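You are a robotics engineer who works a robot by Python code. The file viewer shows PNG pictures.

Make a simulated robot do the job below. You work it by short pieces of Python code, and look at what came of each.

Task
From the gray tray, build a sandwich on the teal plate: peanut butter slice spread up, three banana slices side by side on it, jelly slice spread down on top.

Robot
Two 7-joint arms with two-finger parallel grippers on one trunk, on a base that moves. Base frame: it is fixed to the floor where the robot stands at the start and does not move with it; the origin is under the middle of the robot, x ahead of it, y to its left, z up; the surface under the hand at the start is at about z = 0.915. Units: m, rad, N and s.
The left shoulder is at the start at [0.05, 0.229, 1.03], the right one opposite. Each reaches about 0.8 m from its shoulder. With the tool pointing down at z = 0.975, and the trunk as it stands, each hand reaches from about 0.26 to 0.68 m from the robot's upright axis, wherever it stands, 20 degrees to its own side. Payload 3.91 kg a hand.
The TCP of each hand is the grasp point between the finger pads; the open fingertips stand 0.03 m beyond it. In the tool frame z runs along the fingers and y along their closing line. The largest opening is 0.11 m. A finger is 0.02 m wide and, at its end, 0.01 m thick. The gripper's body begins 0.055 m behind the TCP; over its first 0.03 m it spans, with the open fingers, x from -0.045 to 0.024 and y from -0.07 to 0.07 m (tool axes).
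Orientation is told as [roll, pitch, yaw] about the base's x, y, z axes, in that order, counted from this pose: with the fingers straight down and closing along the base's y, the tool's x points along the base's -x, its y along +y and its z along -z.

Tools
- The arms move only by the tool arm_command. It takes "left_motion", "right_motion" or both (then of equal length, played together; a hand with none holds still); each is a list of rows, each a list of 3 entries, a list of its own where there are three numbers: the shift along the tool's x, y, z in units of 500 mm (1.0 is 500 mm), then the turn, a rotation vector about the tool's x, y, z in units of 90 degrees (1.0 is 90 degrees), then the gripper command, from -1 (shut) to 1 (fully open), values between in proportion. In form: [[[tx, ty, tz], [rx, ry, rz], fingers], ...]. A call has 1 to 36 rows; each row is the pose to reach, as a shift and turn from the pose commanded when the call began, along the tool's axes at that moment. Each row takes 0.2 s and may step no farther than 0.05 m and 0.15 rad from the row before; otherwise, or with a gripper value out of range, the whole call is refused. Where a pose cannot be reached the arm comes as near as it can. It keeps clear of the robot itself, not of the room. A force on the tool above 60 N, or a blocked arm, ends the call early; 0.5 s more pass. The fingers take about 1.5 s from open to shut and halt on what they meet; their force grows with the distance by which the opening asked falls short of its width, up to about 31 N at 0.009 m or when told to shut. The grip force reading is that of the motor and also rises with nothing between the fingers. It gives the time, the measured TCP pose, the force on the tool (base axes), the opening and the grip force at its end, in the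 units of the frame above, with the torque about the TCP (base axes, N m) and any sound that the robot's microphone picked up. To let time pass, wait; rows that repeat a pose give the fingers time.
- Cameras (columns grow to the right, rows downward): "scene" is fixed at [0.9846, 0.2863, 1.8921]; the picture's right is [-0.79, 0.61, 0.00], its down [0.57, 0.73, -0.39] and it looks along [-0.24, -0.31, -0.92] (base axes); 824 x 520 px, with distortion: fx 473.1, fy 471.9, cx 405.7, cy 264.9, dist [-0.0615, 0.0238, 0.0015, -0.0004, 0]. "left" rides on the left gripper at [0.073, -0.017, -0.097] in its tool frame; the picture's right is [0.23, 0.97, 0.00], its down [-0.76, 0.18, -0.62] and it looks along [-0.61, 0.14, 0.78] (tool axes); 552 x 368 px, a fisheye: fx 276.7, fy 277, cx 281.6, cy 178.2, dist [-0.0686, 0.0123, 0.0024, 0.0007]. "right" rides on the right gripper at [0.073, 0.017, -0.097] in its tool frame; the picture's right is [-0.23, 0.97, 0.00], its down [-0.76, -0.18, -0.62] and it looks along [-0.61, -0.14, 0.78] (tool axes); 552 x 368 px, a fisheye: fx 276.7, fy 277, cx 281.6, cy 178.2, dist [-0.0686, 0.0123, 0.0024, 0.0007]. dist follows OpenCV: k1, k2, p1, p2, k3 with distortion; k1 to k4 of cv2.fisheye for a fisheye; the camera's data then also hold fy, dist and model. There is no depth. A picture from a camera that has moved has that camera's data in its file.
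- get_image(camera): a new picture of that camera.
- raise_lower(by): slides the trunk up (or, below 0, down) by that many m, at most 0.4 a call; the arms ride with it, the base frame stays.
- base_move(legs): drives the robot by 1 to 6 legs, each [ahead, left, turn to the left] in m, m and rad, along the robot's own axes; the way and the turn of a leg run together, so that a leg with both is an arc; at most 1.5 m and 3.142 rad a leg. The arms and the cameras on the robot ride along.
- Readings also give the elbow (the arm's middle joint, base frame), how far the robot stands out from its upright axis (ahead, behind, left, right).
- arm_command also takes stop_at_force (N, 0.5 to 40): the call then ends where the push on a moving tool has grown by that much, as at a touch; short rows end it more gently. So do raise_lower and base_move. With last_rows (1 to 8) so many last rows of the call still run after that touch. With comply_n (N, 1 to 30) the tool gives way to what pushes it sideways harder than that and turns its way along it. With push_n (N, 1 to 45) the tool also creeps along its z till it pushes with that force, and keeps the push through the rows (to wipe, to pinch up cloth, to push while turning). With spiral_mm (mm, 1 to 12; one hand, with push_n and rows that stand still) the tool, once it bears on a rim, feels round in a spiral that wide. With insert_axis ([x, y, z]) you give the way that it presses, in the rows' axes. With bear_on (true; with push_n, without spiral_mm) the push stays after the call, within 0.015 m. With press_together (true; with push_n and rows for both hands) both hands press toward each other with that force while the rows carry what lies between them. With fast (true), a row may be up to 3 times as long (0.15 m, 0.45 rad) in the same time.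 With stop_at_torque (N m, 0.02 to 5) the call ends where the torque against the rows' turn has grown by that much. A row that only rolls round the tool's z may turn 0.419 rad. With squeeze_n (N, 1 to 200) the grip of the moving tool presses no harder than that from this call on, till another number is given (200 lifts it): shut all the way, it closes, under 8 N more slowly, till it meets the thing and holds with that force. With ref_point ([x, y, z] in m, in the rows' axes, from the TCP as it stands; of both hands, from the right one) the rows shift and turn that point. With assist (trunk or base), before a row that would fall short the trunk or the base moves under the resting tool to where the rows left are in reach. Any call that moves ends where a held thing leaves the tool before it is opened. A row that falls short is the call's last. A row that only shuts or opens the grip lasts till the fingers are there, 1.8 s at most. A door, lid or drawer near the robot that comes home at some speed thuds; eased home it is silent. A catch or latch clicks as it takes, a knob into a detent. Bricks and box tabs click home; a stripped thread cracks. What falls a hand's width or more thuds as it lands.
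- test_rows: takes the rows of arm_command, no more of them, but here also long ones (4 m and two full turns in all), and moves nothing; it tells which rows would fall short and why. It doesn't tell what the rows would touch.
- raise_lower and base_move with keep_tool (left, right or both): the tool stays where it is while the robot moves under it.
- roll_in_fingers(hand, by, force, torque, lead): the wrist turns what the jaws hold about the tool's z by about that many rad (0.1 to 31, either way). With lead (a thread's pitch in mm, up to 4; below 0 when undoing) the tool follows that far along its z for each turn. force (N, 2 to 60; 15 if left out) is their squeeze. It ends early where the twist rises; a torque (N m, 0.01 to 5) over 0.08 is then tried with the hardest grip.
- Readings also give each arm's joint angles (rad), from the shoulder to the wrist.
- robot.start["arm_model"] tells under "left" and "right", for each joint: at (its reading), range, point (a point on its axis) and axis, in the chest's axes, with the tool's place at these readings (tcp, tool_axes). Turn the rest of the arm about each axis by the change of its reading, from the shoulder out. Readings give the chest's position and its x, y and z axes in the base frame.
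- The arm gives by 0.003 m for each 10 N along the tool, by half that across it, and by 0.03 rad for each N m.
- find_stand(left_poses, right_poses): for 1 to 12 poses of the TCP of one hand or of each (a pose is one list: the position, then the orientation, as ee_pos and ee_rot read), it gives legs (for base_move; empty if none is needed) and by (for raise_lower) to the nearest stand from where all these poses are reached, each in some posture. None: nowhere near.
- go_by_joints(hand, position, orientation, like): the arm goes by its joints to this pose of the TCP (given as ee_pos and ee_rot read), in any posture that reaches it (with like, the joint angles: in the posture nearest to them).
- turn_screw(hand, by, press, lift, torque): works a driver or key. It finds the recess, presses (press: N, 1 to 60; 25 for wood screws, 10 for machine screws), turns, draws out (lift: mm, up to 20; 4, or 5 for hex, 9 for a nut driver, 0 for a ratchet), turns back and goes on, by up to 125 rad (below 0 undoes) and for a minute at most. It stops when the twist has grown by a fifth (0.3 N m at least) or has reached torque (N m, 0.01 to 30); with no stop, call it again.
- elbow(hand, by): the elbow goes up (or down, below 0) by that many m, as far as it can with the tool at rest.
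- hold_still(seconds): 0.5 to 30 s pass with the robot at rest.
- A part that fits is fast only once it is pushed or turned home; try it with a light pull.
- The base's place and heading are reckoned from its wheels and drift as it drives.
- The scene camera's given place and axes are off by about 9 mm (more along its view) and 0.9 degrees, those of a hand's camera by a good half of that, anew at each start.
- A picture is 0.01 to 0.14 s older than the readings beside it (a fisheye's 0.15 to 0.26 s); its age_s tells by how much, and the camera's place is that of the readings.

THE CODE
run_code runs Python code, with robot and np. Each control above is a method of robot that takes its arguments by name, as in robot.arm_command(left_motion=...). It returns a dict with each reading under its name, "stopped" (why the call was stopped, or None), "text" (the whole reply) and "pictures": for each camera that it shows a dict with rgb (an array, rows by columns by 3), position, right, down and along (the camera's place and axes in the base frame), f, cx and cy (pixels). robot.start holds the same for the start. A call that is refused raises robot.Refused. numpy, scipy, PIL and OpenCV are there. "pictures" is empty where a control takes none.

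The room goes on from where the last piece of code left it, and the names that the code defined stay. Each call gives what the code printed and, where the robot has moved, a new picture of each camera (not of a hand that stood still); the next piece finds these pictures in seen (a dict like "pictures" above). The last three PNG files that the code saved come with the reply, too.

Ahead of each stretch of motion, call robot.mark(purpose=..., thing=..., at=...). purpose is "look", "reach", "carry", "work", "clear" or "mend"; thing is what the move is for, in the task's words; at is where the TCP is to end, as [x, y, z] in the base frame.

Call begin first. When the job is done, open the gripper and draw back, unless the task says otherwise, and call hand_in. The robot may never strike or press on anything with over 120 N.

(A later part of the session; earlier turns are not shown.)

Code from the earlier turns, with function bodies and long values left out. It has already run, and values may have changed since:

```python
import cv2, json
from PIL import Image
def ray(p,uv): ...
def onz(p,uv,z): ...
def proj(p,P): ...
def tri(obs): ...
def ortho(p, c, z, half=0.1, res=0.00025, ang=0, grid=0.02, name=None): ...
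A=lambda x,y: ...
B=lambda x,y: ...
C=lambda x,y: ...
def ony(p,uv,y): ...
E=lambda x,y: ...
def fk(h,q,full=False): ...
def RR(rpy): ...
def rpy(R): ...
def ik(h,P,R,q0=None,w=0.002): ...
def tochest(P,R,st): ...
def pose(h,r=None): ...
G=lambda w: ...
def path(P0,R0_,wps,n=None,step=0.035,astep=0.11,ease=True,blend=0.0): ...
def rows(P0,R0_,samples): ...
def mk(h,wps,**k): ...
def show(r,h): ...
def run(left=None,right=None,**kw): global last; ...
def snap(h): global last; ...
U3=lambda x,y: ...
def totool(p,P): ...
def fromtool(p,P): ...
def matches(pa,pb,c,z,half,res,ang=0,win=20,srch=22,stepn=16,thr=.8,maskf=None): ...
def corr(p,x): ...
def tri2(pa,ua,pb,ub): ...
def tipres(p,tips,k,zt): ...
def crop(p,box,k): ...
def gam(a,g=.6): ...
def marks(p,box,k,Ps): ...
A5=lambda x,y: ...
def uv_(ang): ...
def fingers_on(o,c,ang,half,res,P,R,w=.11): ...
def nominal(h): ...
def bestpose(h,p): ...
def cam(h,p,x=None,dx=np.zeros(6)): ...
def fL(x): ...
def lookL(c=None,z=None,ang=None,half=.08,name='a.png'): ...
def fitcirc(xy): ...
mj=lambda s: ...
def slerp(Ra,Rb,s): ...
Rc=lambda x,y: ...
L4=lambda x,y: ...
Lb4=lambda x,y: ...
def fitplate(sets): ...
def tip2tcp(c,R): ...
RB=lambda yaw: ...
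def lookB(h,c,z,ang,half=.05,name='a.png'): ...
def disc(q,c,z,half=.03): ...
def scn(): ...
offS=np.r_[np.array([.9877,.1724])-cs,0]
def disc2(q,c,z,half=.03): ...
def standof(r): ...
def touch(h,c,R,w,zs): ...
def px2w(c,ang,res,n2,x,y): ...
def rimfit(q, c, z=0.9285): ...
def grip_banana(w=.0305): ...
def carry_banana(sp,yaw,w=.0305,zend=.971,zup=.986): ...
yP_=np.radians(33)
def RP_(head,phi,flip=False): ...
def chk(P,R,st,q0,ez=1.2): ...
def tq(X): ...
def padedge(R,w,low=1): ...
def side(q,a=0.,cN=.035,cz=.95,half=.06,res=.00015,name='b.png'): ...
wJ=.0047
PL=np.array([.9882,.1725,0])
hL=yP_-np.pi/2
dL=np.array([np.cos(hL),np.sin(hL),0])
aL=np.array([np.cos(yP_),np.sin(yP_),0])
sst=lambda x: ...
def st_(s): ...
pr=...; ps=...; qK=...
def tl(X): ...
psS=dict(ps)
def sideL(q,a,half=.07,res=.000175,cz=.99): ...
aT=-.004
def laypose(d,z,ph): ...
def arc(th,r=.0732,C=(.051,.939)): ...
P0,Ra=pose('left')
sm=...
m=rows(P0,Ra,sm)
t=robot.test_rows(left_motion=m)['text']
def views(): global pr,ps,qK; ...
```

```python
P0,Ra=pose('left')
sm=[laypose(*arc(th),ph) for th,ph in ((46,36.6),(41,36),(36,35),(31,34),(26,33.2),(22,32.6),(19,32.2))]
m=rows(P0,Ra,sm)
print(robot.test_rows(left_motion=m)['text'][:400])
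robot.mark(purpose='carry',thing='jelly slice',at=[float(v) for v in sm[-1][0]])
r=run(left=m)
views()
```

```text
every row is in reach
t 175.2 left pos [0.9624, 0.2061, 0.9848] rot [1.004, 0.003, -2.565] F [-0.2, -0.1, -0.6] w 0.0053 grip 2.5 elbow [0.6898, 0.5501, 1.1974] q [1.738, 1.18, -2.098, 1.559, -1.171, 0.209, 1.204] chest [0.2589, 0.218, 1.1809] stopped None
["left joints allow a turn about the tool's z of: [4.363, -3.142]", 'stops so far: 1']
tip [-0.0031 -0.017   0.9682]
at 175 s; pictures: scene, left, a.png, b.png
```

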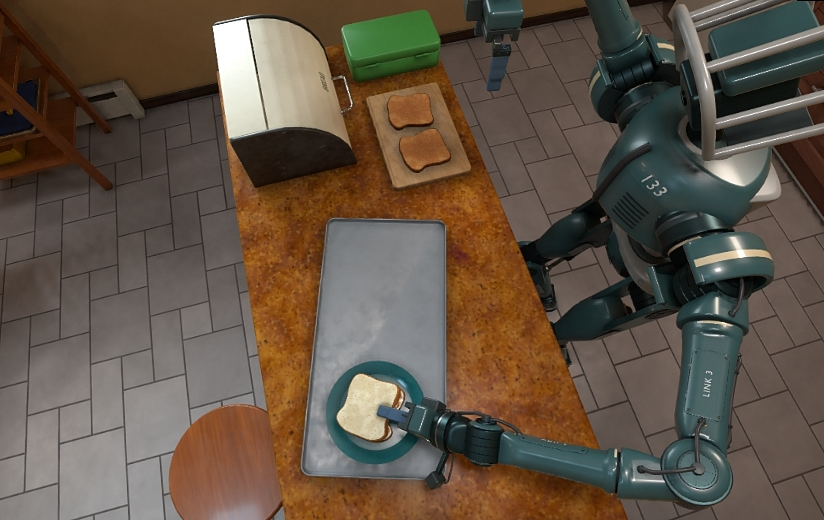

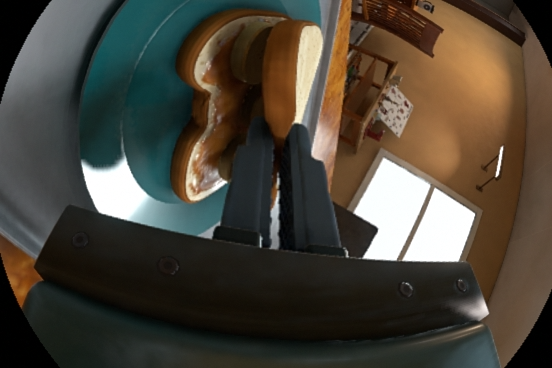

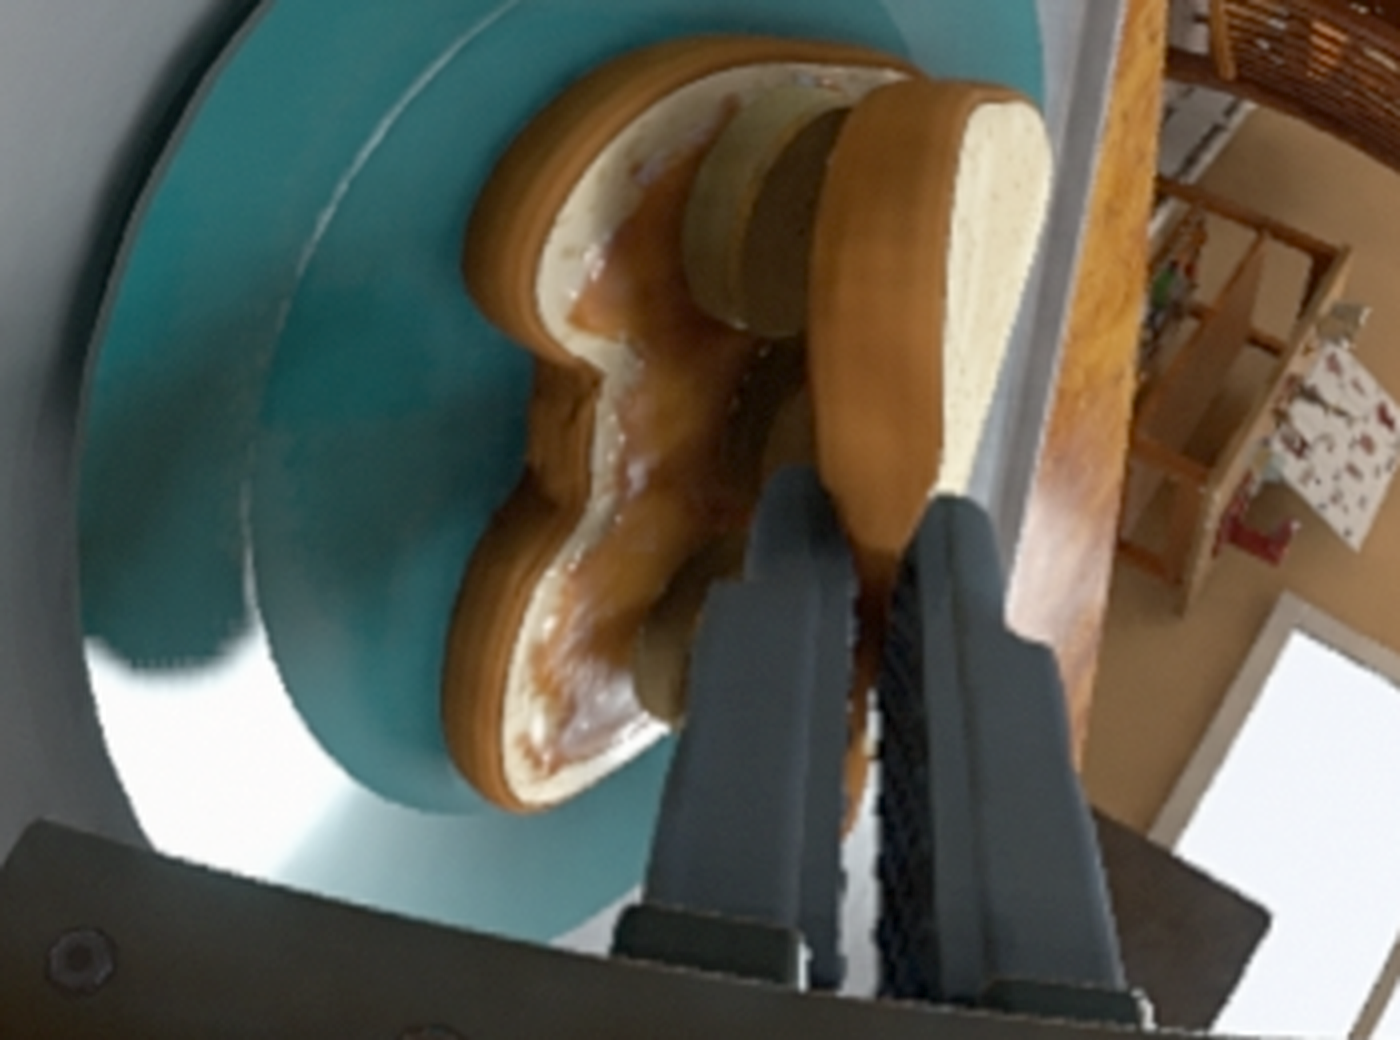

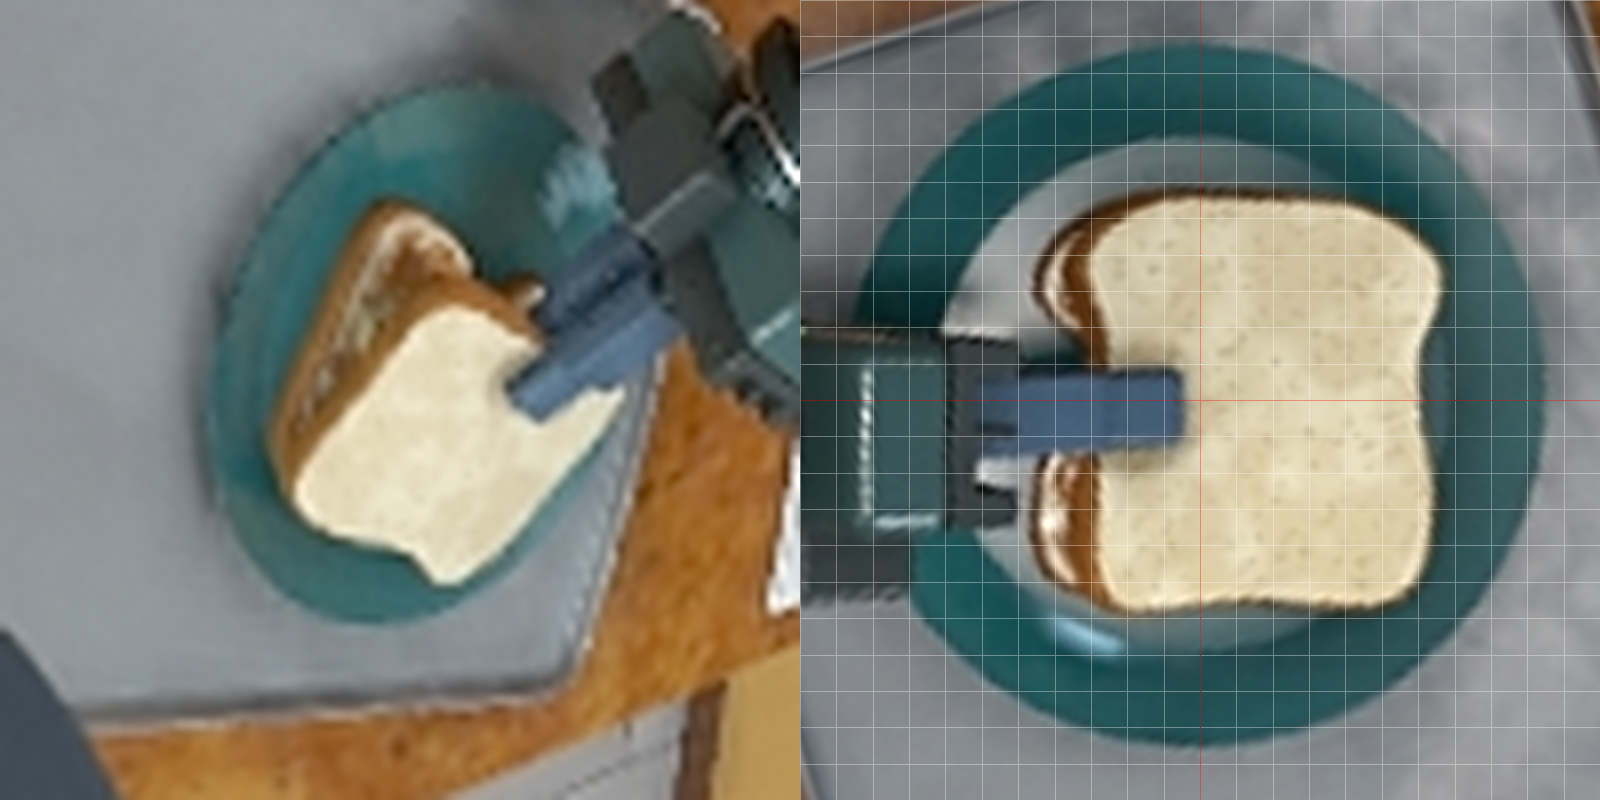

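```python
P0,Ra=pose('left')
sm=[laypose(-0.0195,0.9685,32.2),laypose(-0.0225,0.9675,32.1),laypose(-0.0250,0.9655,32.0)]
m=rows(P0,Ra,sm)
robot.mark(purpose='carry',thing='jelly slice',at=[float(v) for v in sm[-1][0]])
r=run(left=m)
views()
```

```text
t 176.1 left pos [0.9586, 0.2127, 0.9792] rot [1.015, -0.002, -2.564] F [-0.4, 0.2, 0.7] w 0.0053 grip 2.4 elbow [0.6834, 0.5563, 1.1925] q [1.714, 1.21, -2.079, 1.58, -1.155, 0.197, 1.169] chest [0.259, 0.2182, 1.1809] stopped None
["left joints allow a turn about the tool's z of: [4.189, -3.142]", 'stops so far: 1']
tip [-0.0034 -0.0256  0.9635]
at 176 s; pictures: scene, left, a.png, b.png
```

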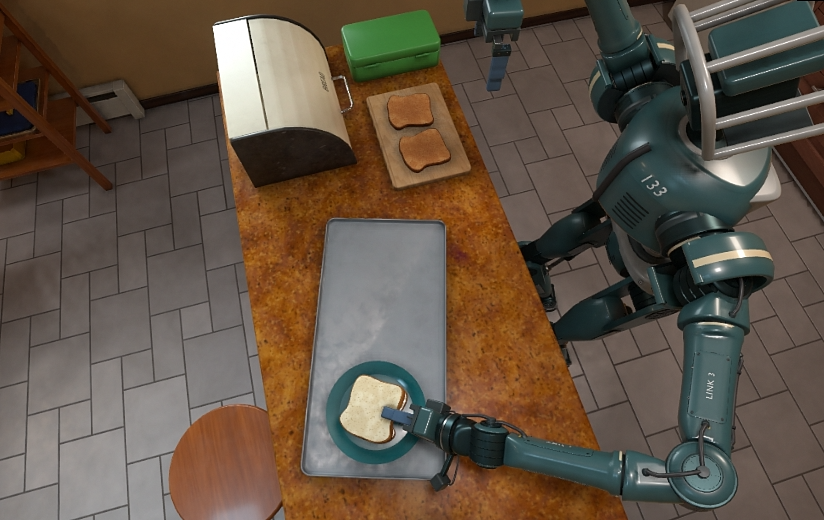

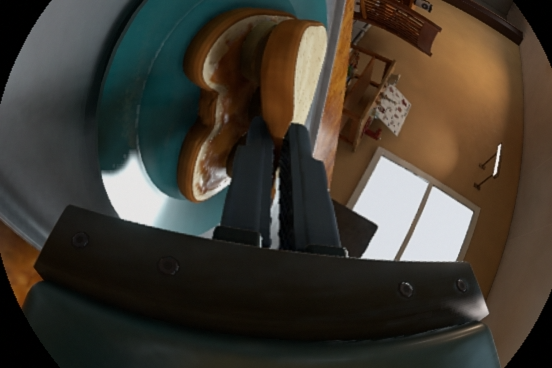

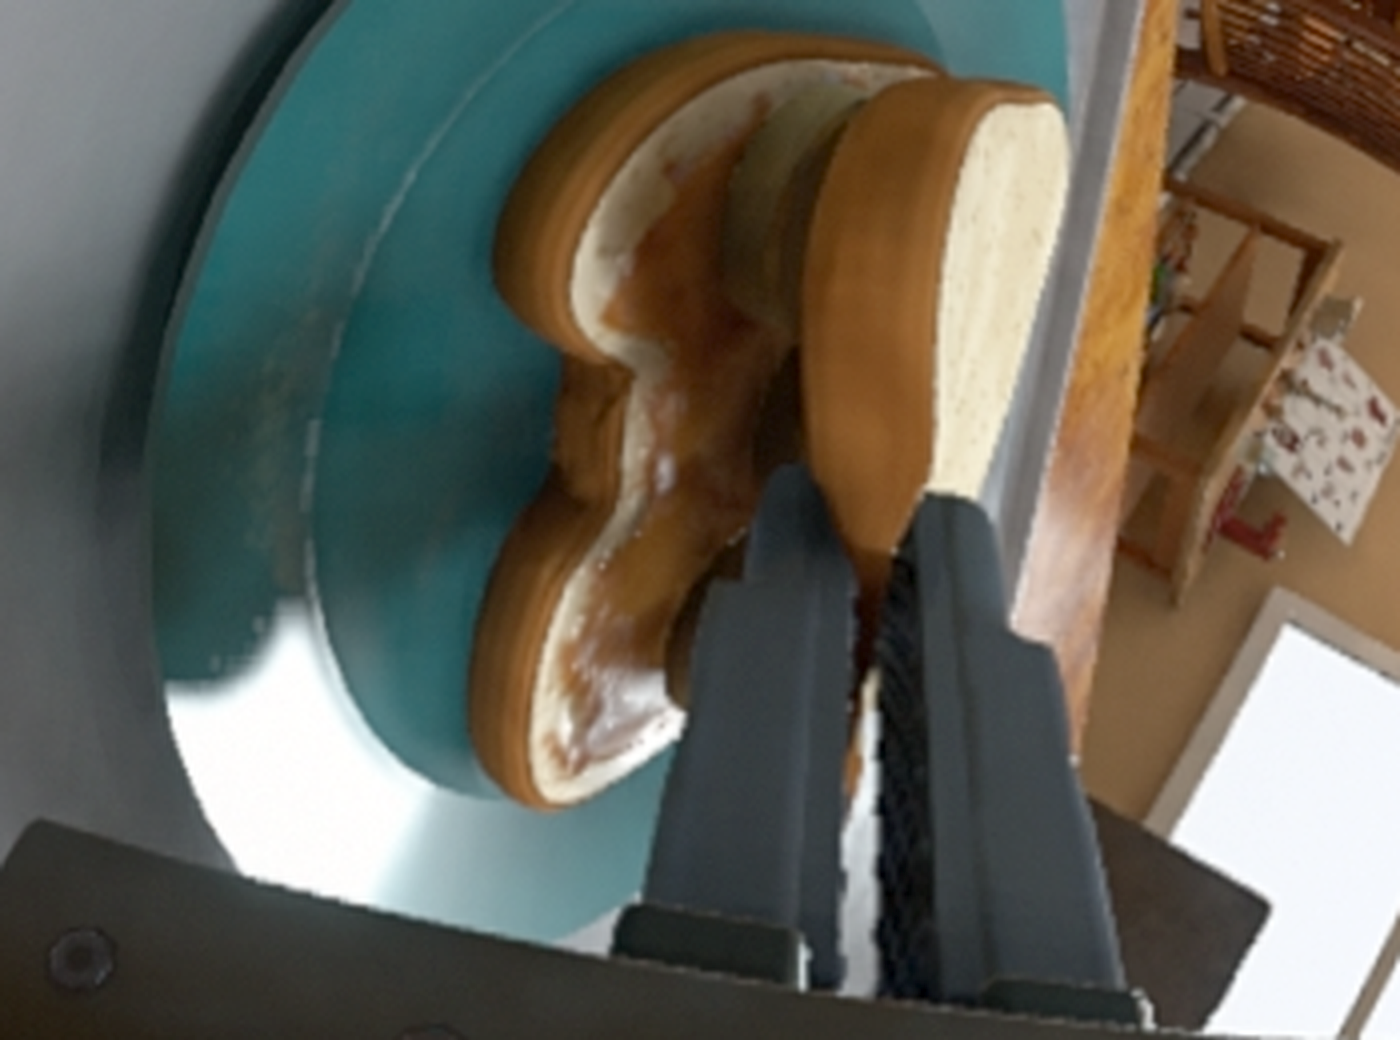

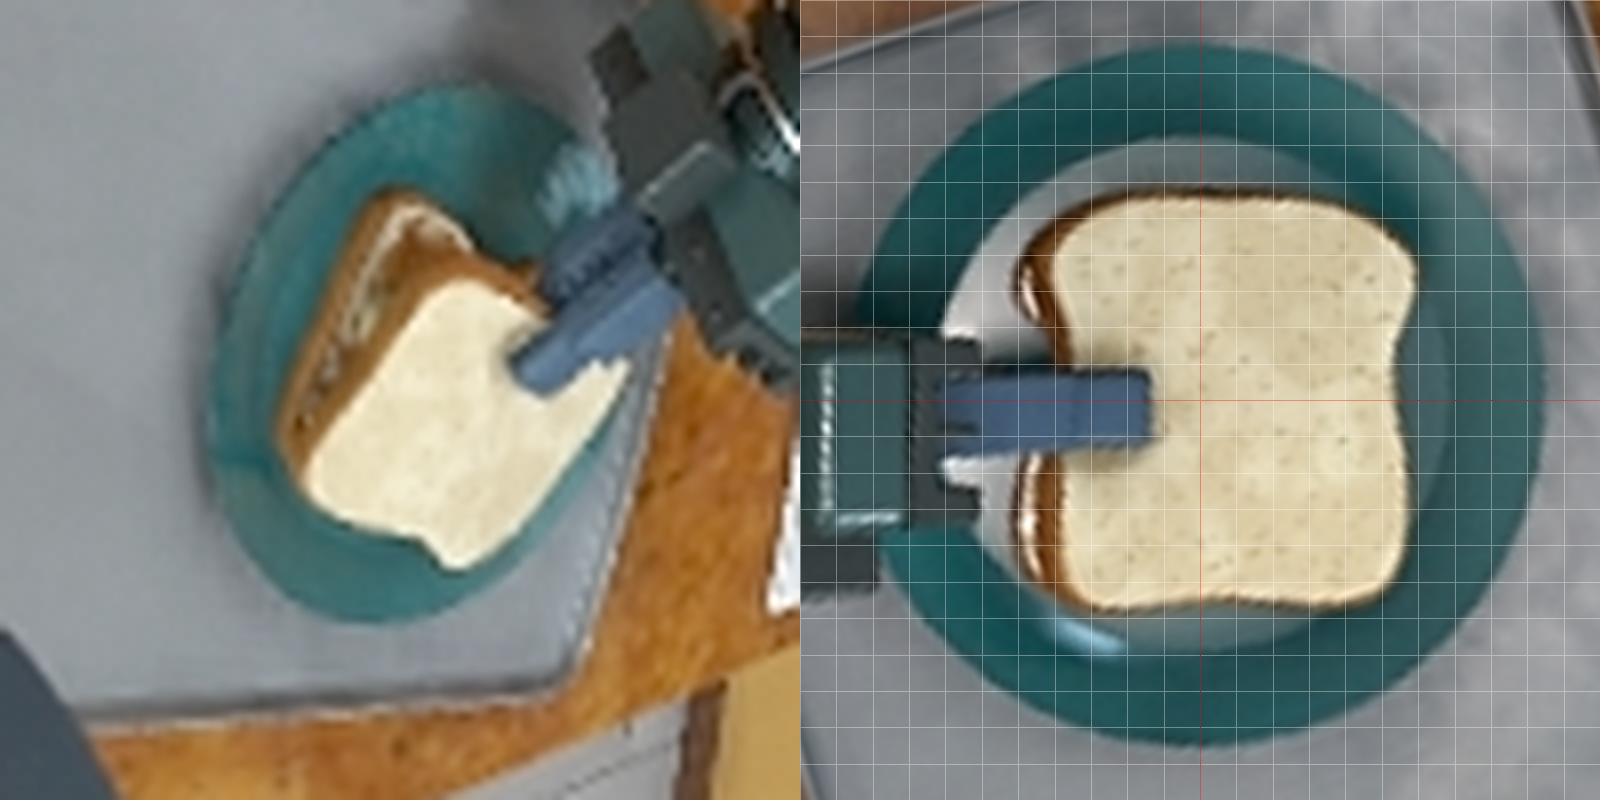

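```python
P0,Ra=pose('left')
up=Ra[:,1]*0.002
g1=G(0.026)
sm=[(P0+up*0.5,Ra,G(0.016)),(P0+up,Ra,g1),(P0+up-0.002*dL,Ra,g1),(P0+up-0.007*dL,Ra,g1),(P0+up-0.013*dL,Ra,g1),(P0+up-0.020*dL,Ra,g1),(P0+up-0.028*dL,Ra,g1),(P0+up-0.037*dL+[0,0,.001],Ra,g1)]
m=rows(P0,Ra,sm)
print(robot.test_rows(left_motion=m)['text'][:400])
robot.mark(purpose='clear',thing='jelly slice',at=[float(v) for v in sm[-1][0]])
r=run(left=m)
views()
```

```text
every row is in reach
t 178.8 left pos [0.9376, 0.2431, 0.9837] rot [1.015, -0.002, -2.564] F [-0.8, 0.6, 0.8] w 0.0266 grip 0.0 elbow [0.6601, 0.5853, 1.1866] q [1.749, 1.332, -2.094, 1.682, -1.201, 0.218, 1.166] chest [0.259, 0.218, 1.1809] stopped None
["left joints allow a turn about the tool's z of: [4.189, -2.443]", 'stops so far: 1']
tip [-0.0034 -0.0614  0.9674]
at 179 s; pictures: scene, left, a.png, b.png
```

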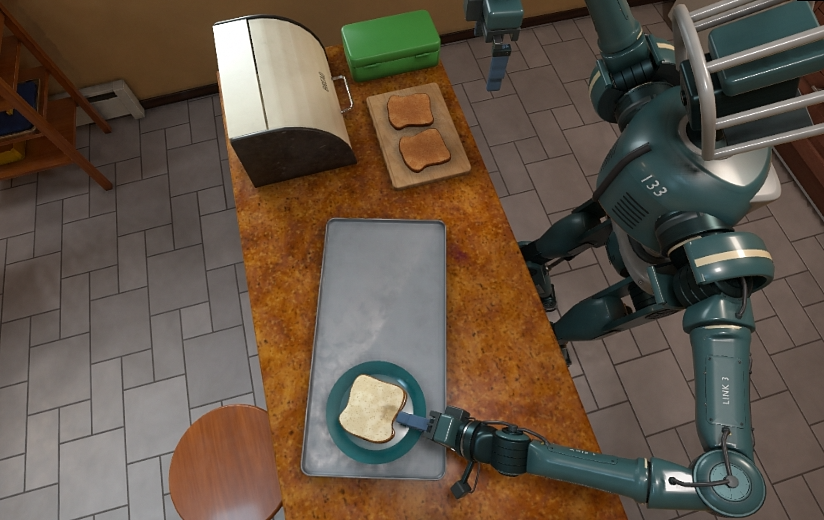

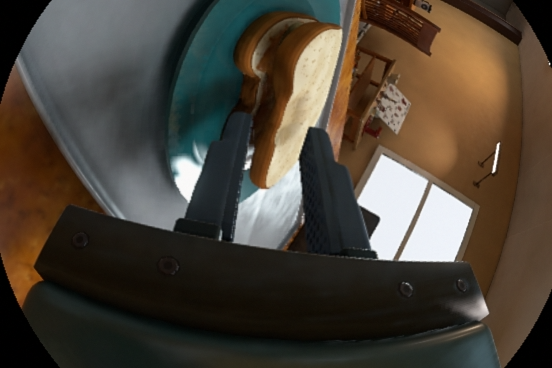

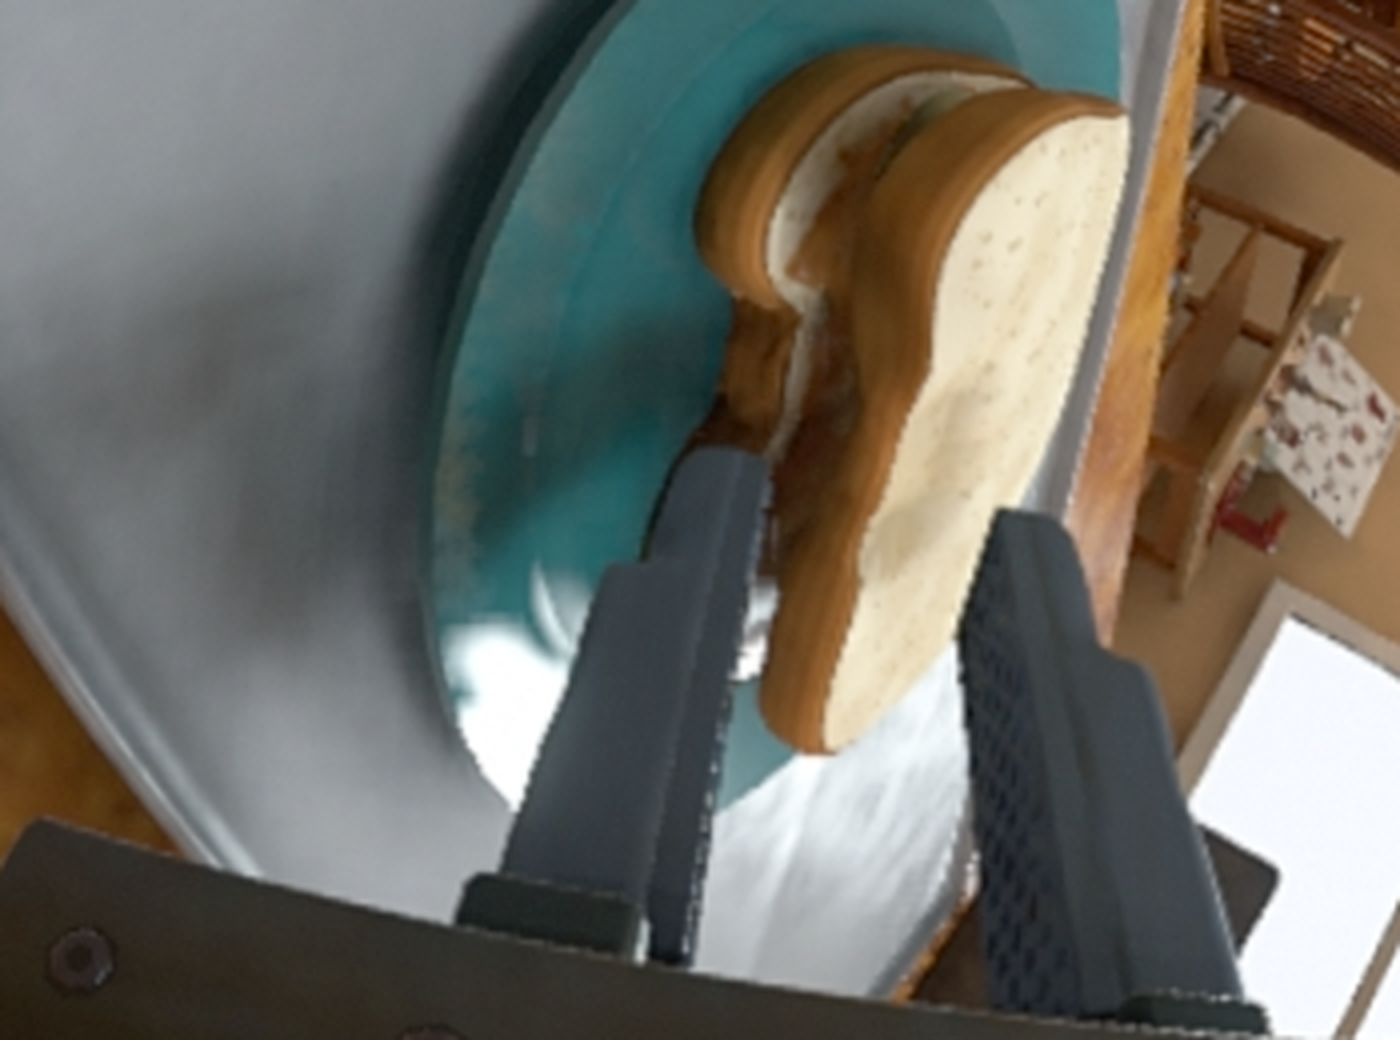

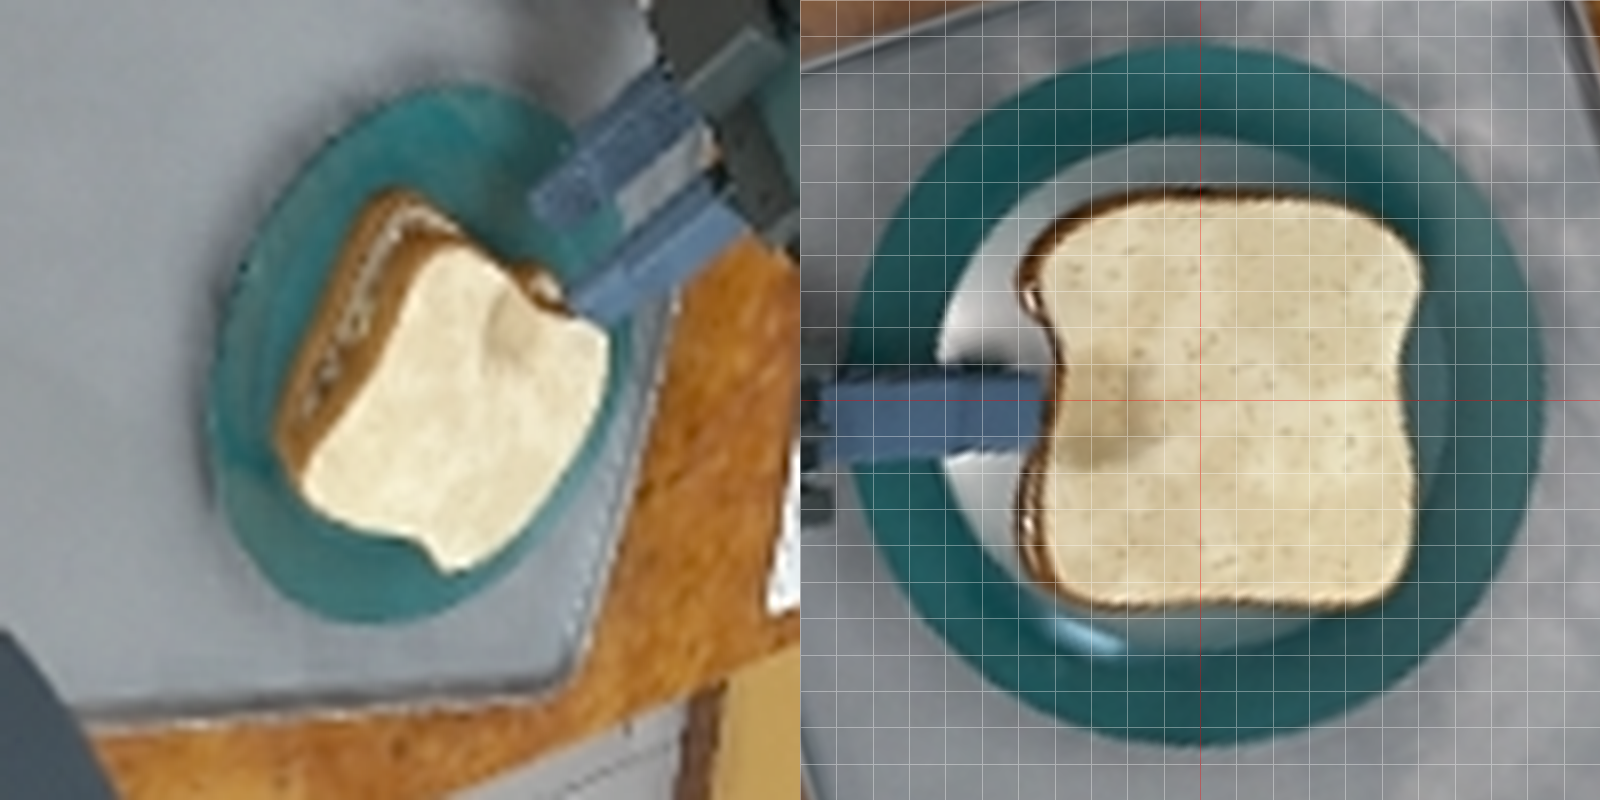

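```python
P0,Ra=pose('left')
sm=[]
for b,h,w,ph in ((.008,.006,.026,32),(.020,.022,.026,33),(.034,.046,.030,35),(.048,.074,.05,38),(.062,.102,.07,41),(.074,.126,.09,44),(.083,.143,.11,46),(.088,.150,.11,47)):
    sm.append((P0-b*dL+[0,0,h],RP_(hL,np.radians(ph),True),G(w)))
m=rows(P0,Ra,sm)
t=robot.test_rows(left_motion=m)['text'];print(t[:400])
if t.startswith('every'):
    robot.mark(purpose='clear',thing='sandwich',at=[float(v) for v in sm[-1][0]])
    r=run(left=m)
    views()
```

```text
every row is in reach
t 180.9 left pos [0.8893, 0.3172, 1.1329] rot [0.755, 0.0, -2.564] F [0.3, -0.7, 0.5] w 0.11 grip 0.0 elbow [0.6128, 0.6312, 1.1921] q [2.108, 1.539, -1.833, 1.817, -1.377, 1.086, 1.415] chest [0.2589, 0.2181, 1.1809] stopped None
["left joints allow a turn about the tool's z of: [4.363, -1.571]", 'stops so far: 1']
tip [-0.0037 -0.1555  1.1106]
at 181 s; pictures: scene, left, a.png, b.png
```

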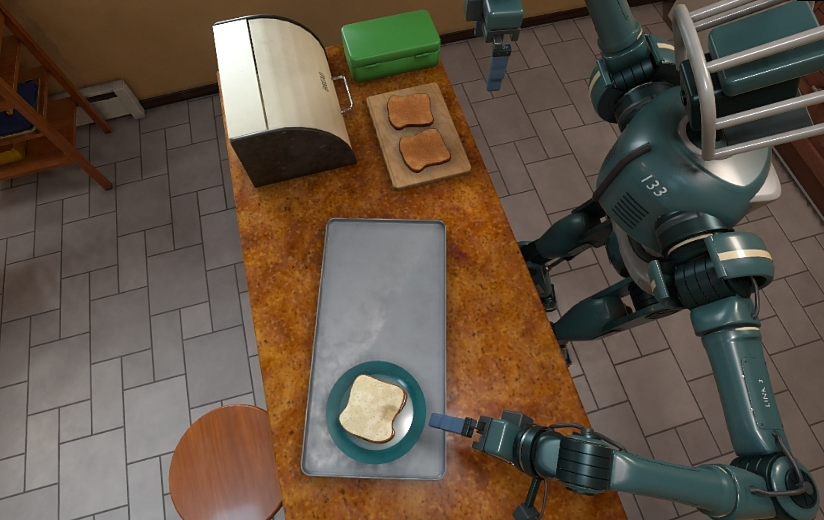

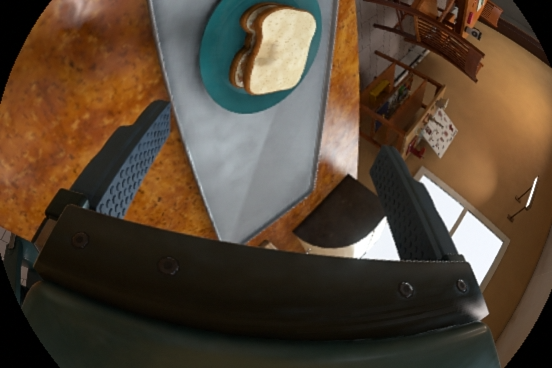

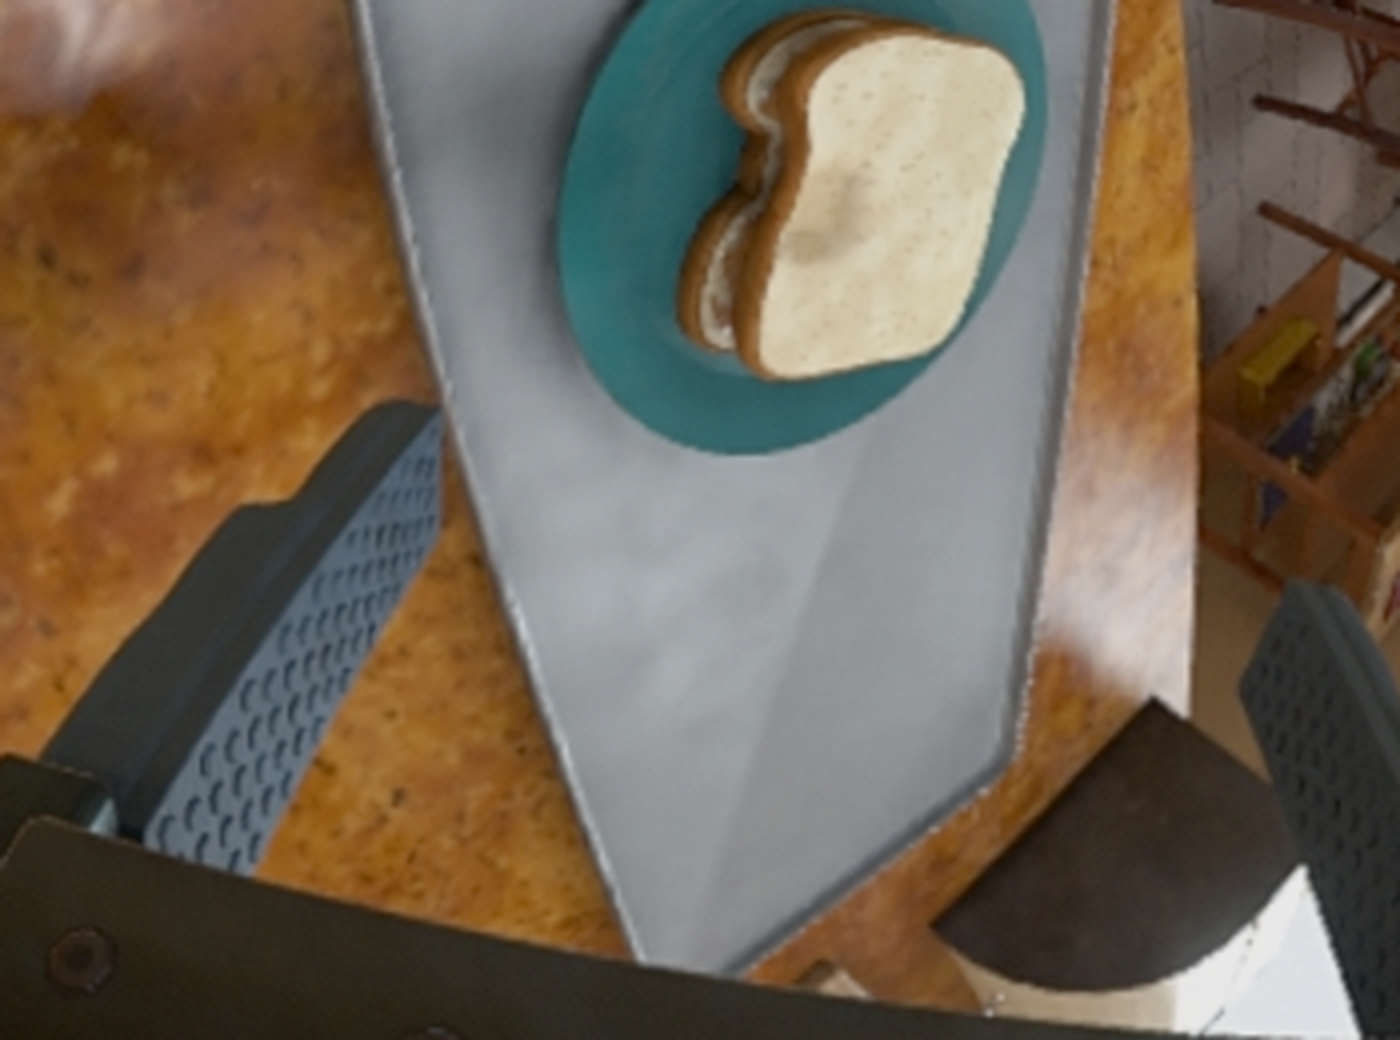

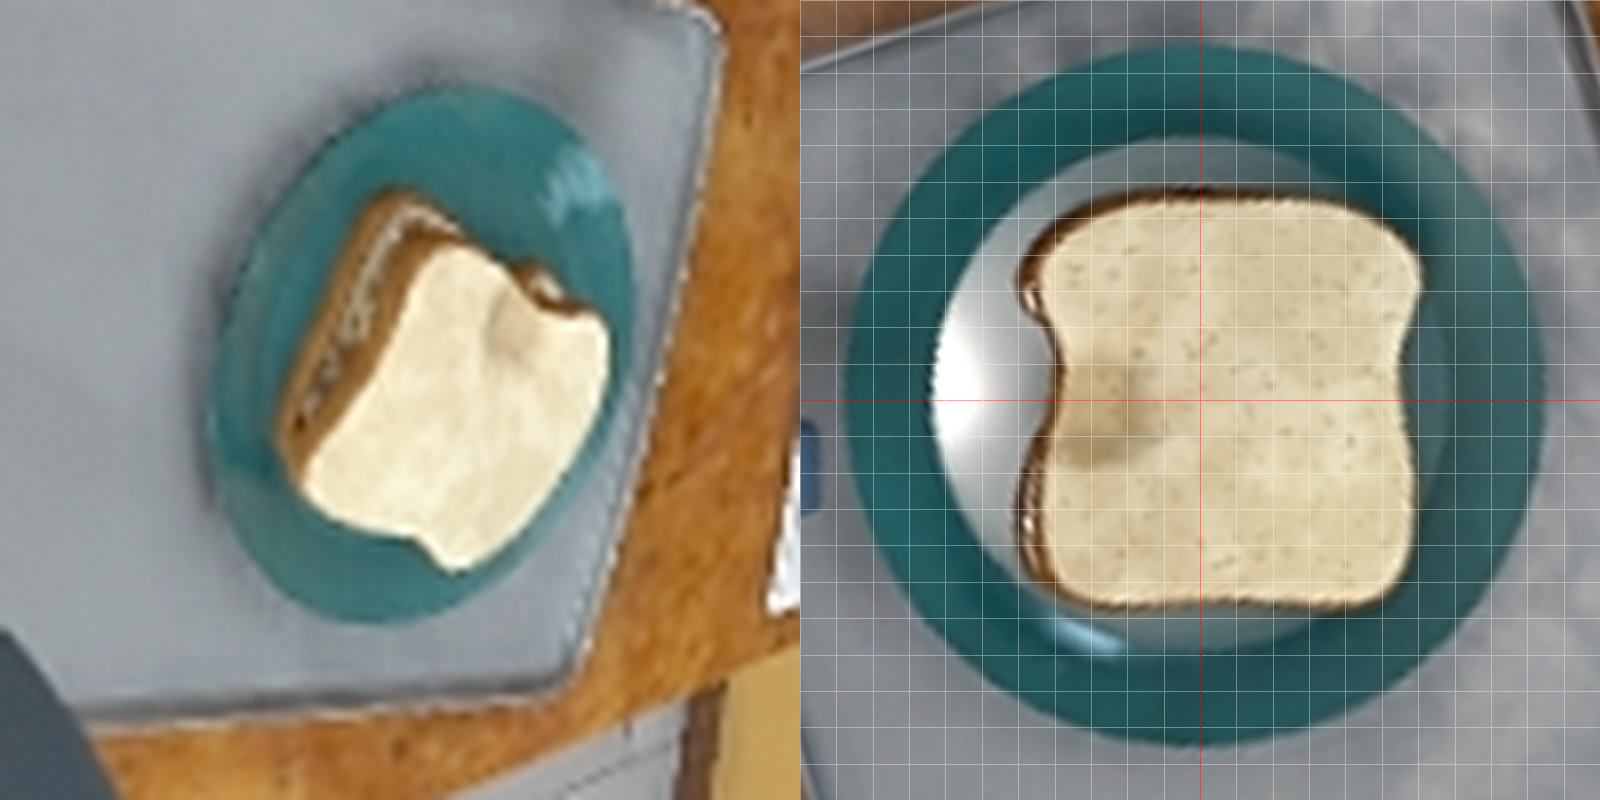

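```python
ps=scn();psS=dict(ps);psS['position']=ps['position']+offS
qK=cam('left',snap('left'))
ims=[]
for z in (.958,.964,.970):
    A=ortho(psS,PL,z,half=.09,res=.00036,ang=yP_,grid=.01);B=ortho(qK,PL,z,half=.09,res=.00036,ang=yP_,grid=.01)
    ims.append((.5*A.astype(float)+.5*B.astype(float)).astype(np.uint8))
Image.fromarray(np.hstack(ims)).save('a.png')
s0=robot.start['pictures']['scene']['rgb']
Image.fromarray(np.hstack([np.asarray(s0),np.asarray(robot.get_image(camera='scene')['pictures']['scene']['rgb'])])).save('b.png')
```

```text
at 181 s; pictures: a.png, b.png
```

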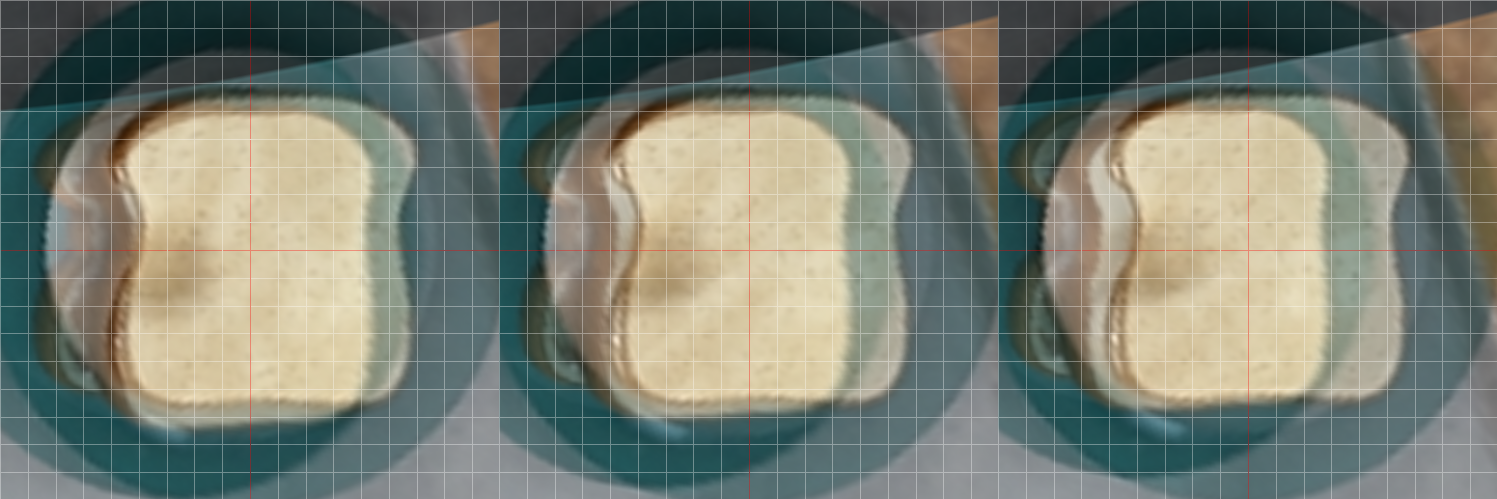

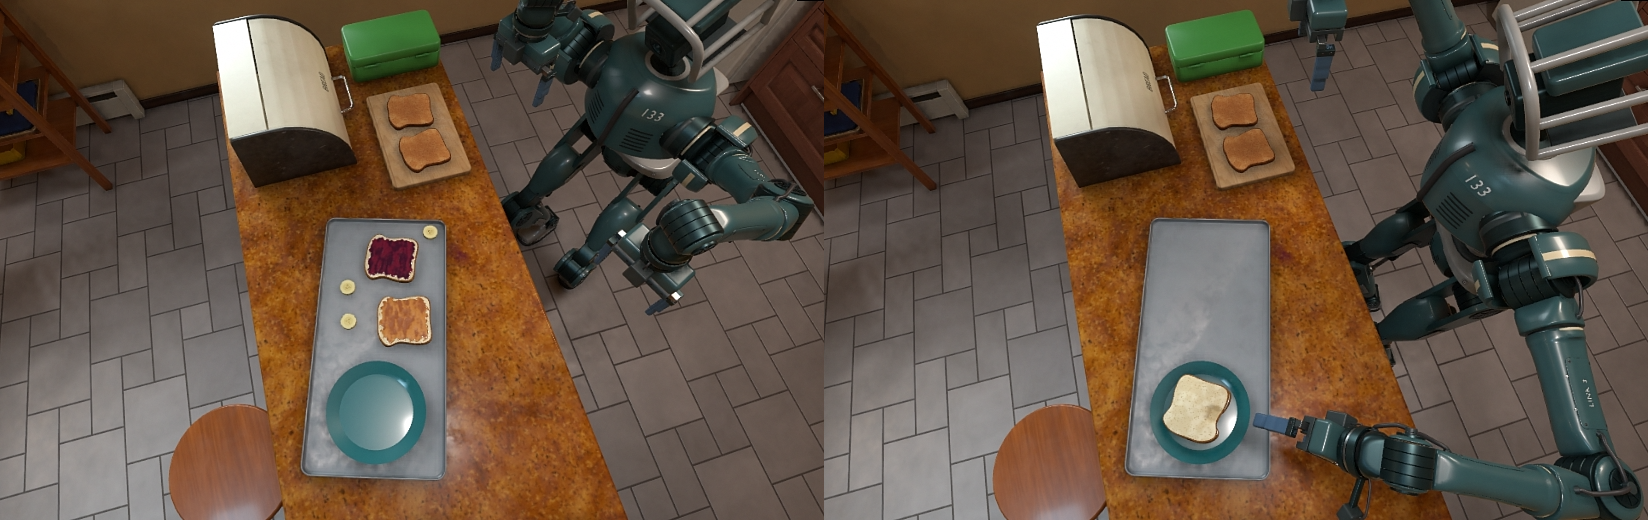

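```python
acc=[robot.get_image(camera='right')['pictures']['right'] for i in range(8)]
pr=dict(acc[0]);pr['rgb']=np.mean([a['rgb'] for a in acc],0).astype(np.uint8)
Image.fromarray(gam(crop(pr,(445,75,515,150),16),.7)).save('a.png')
Image.fromarray(gam(crop(qK,(190,0,330,120),9),.7)).save('b.png')
print(pr['position'],qK['position'],tl(np.array(pr['position'])),tl(np.array(qK['position'])))
```

```text
[ 0.4754 -0.0481  1.4731] [0.9076 0.4135 1.1868] [-0.5502 -0.0943  1.4731] [ 0.0636 -0.246   1.1868]
at 181 s; pictures: a.png, b.png
```

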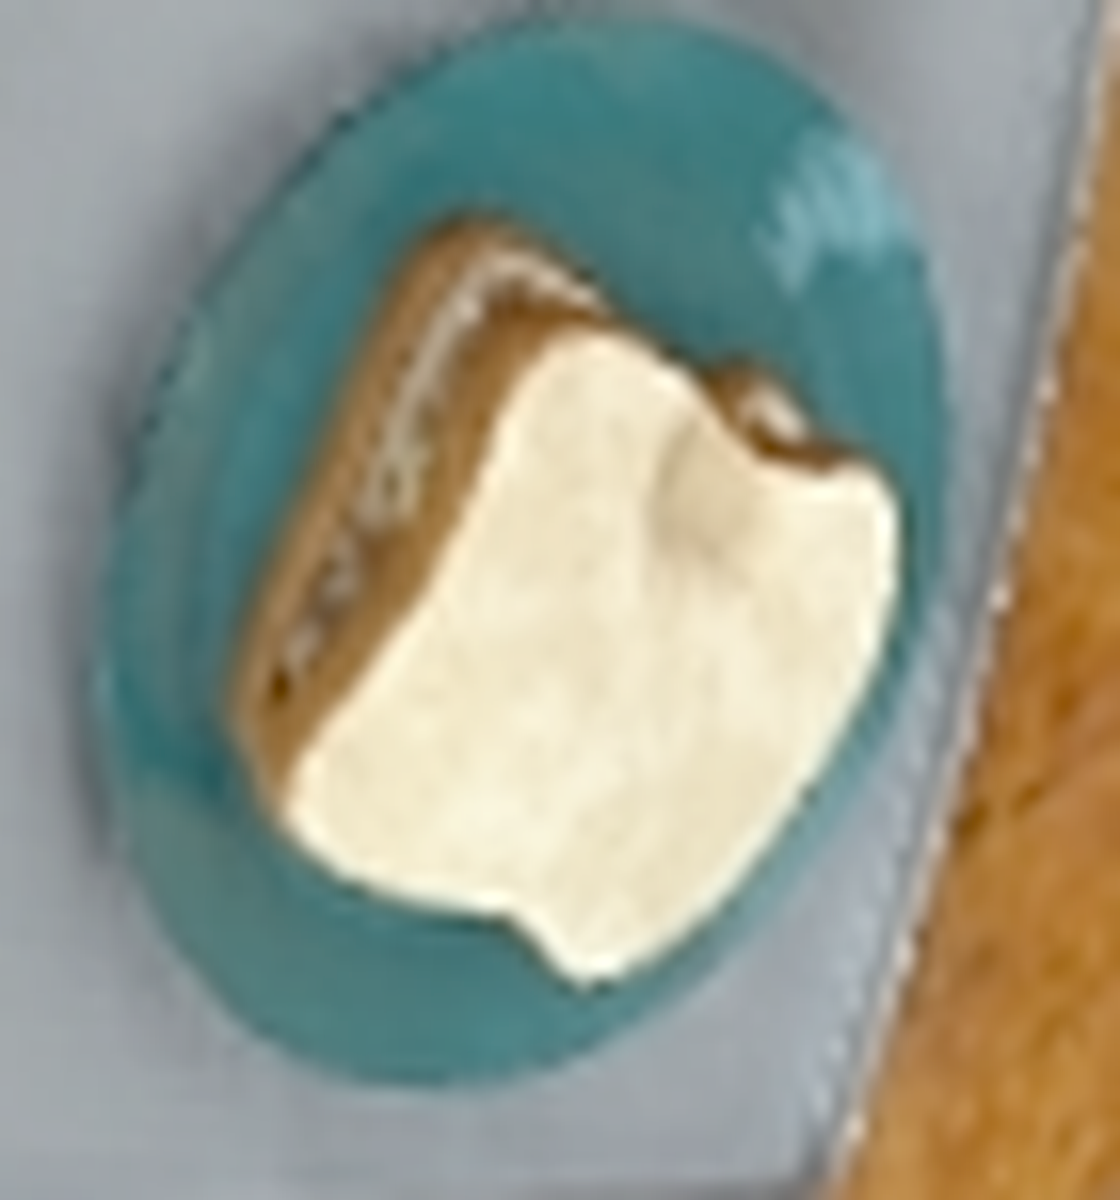

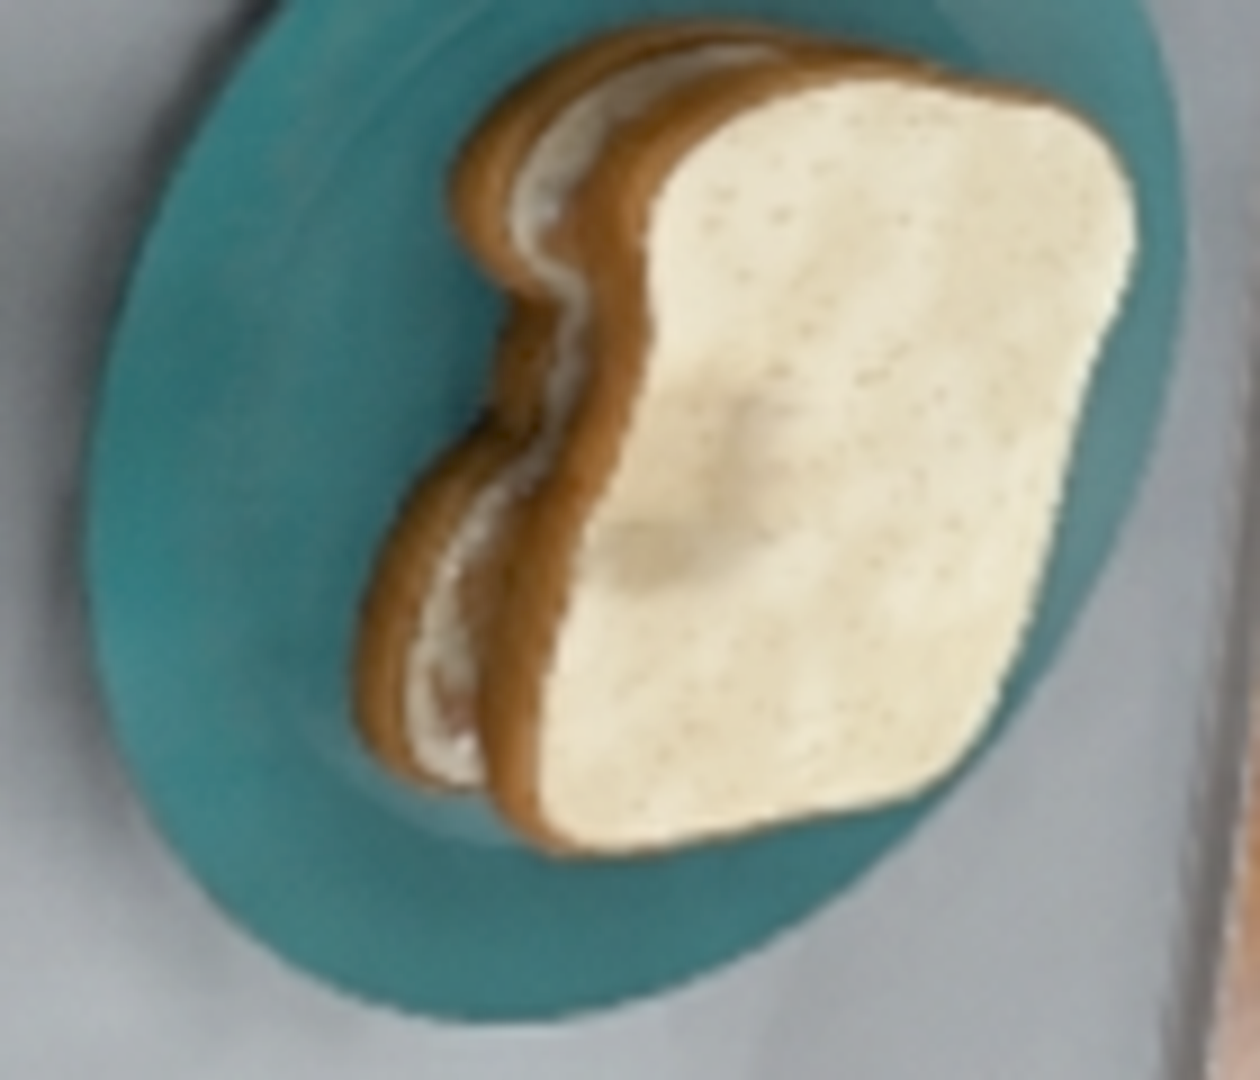

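Request:
hand_in()

```text
Handed in.
```

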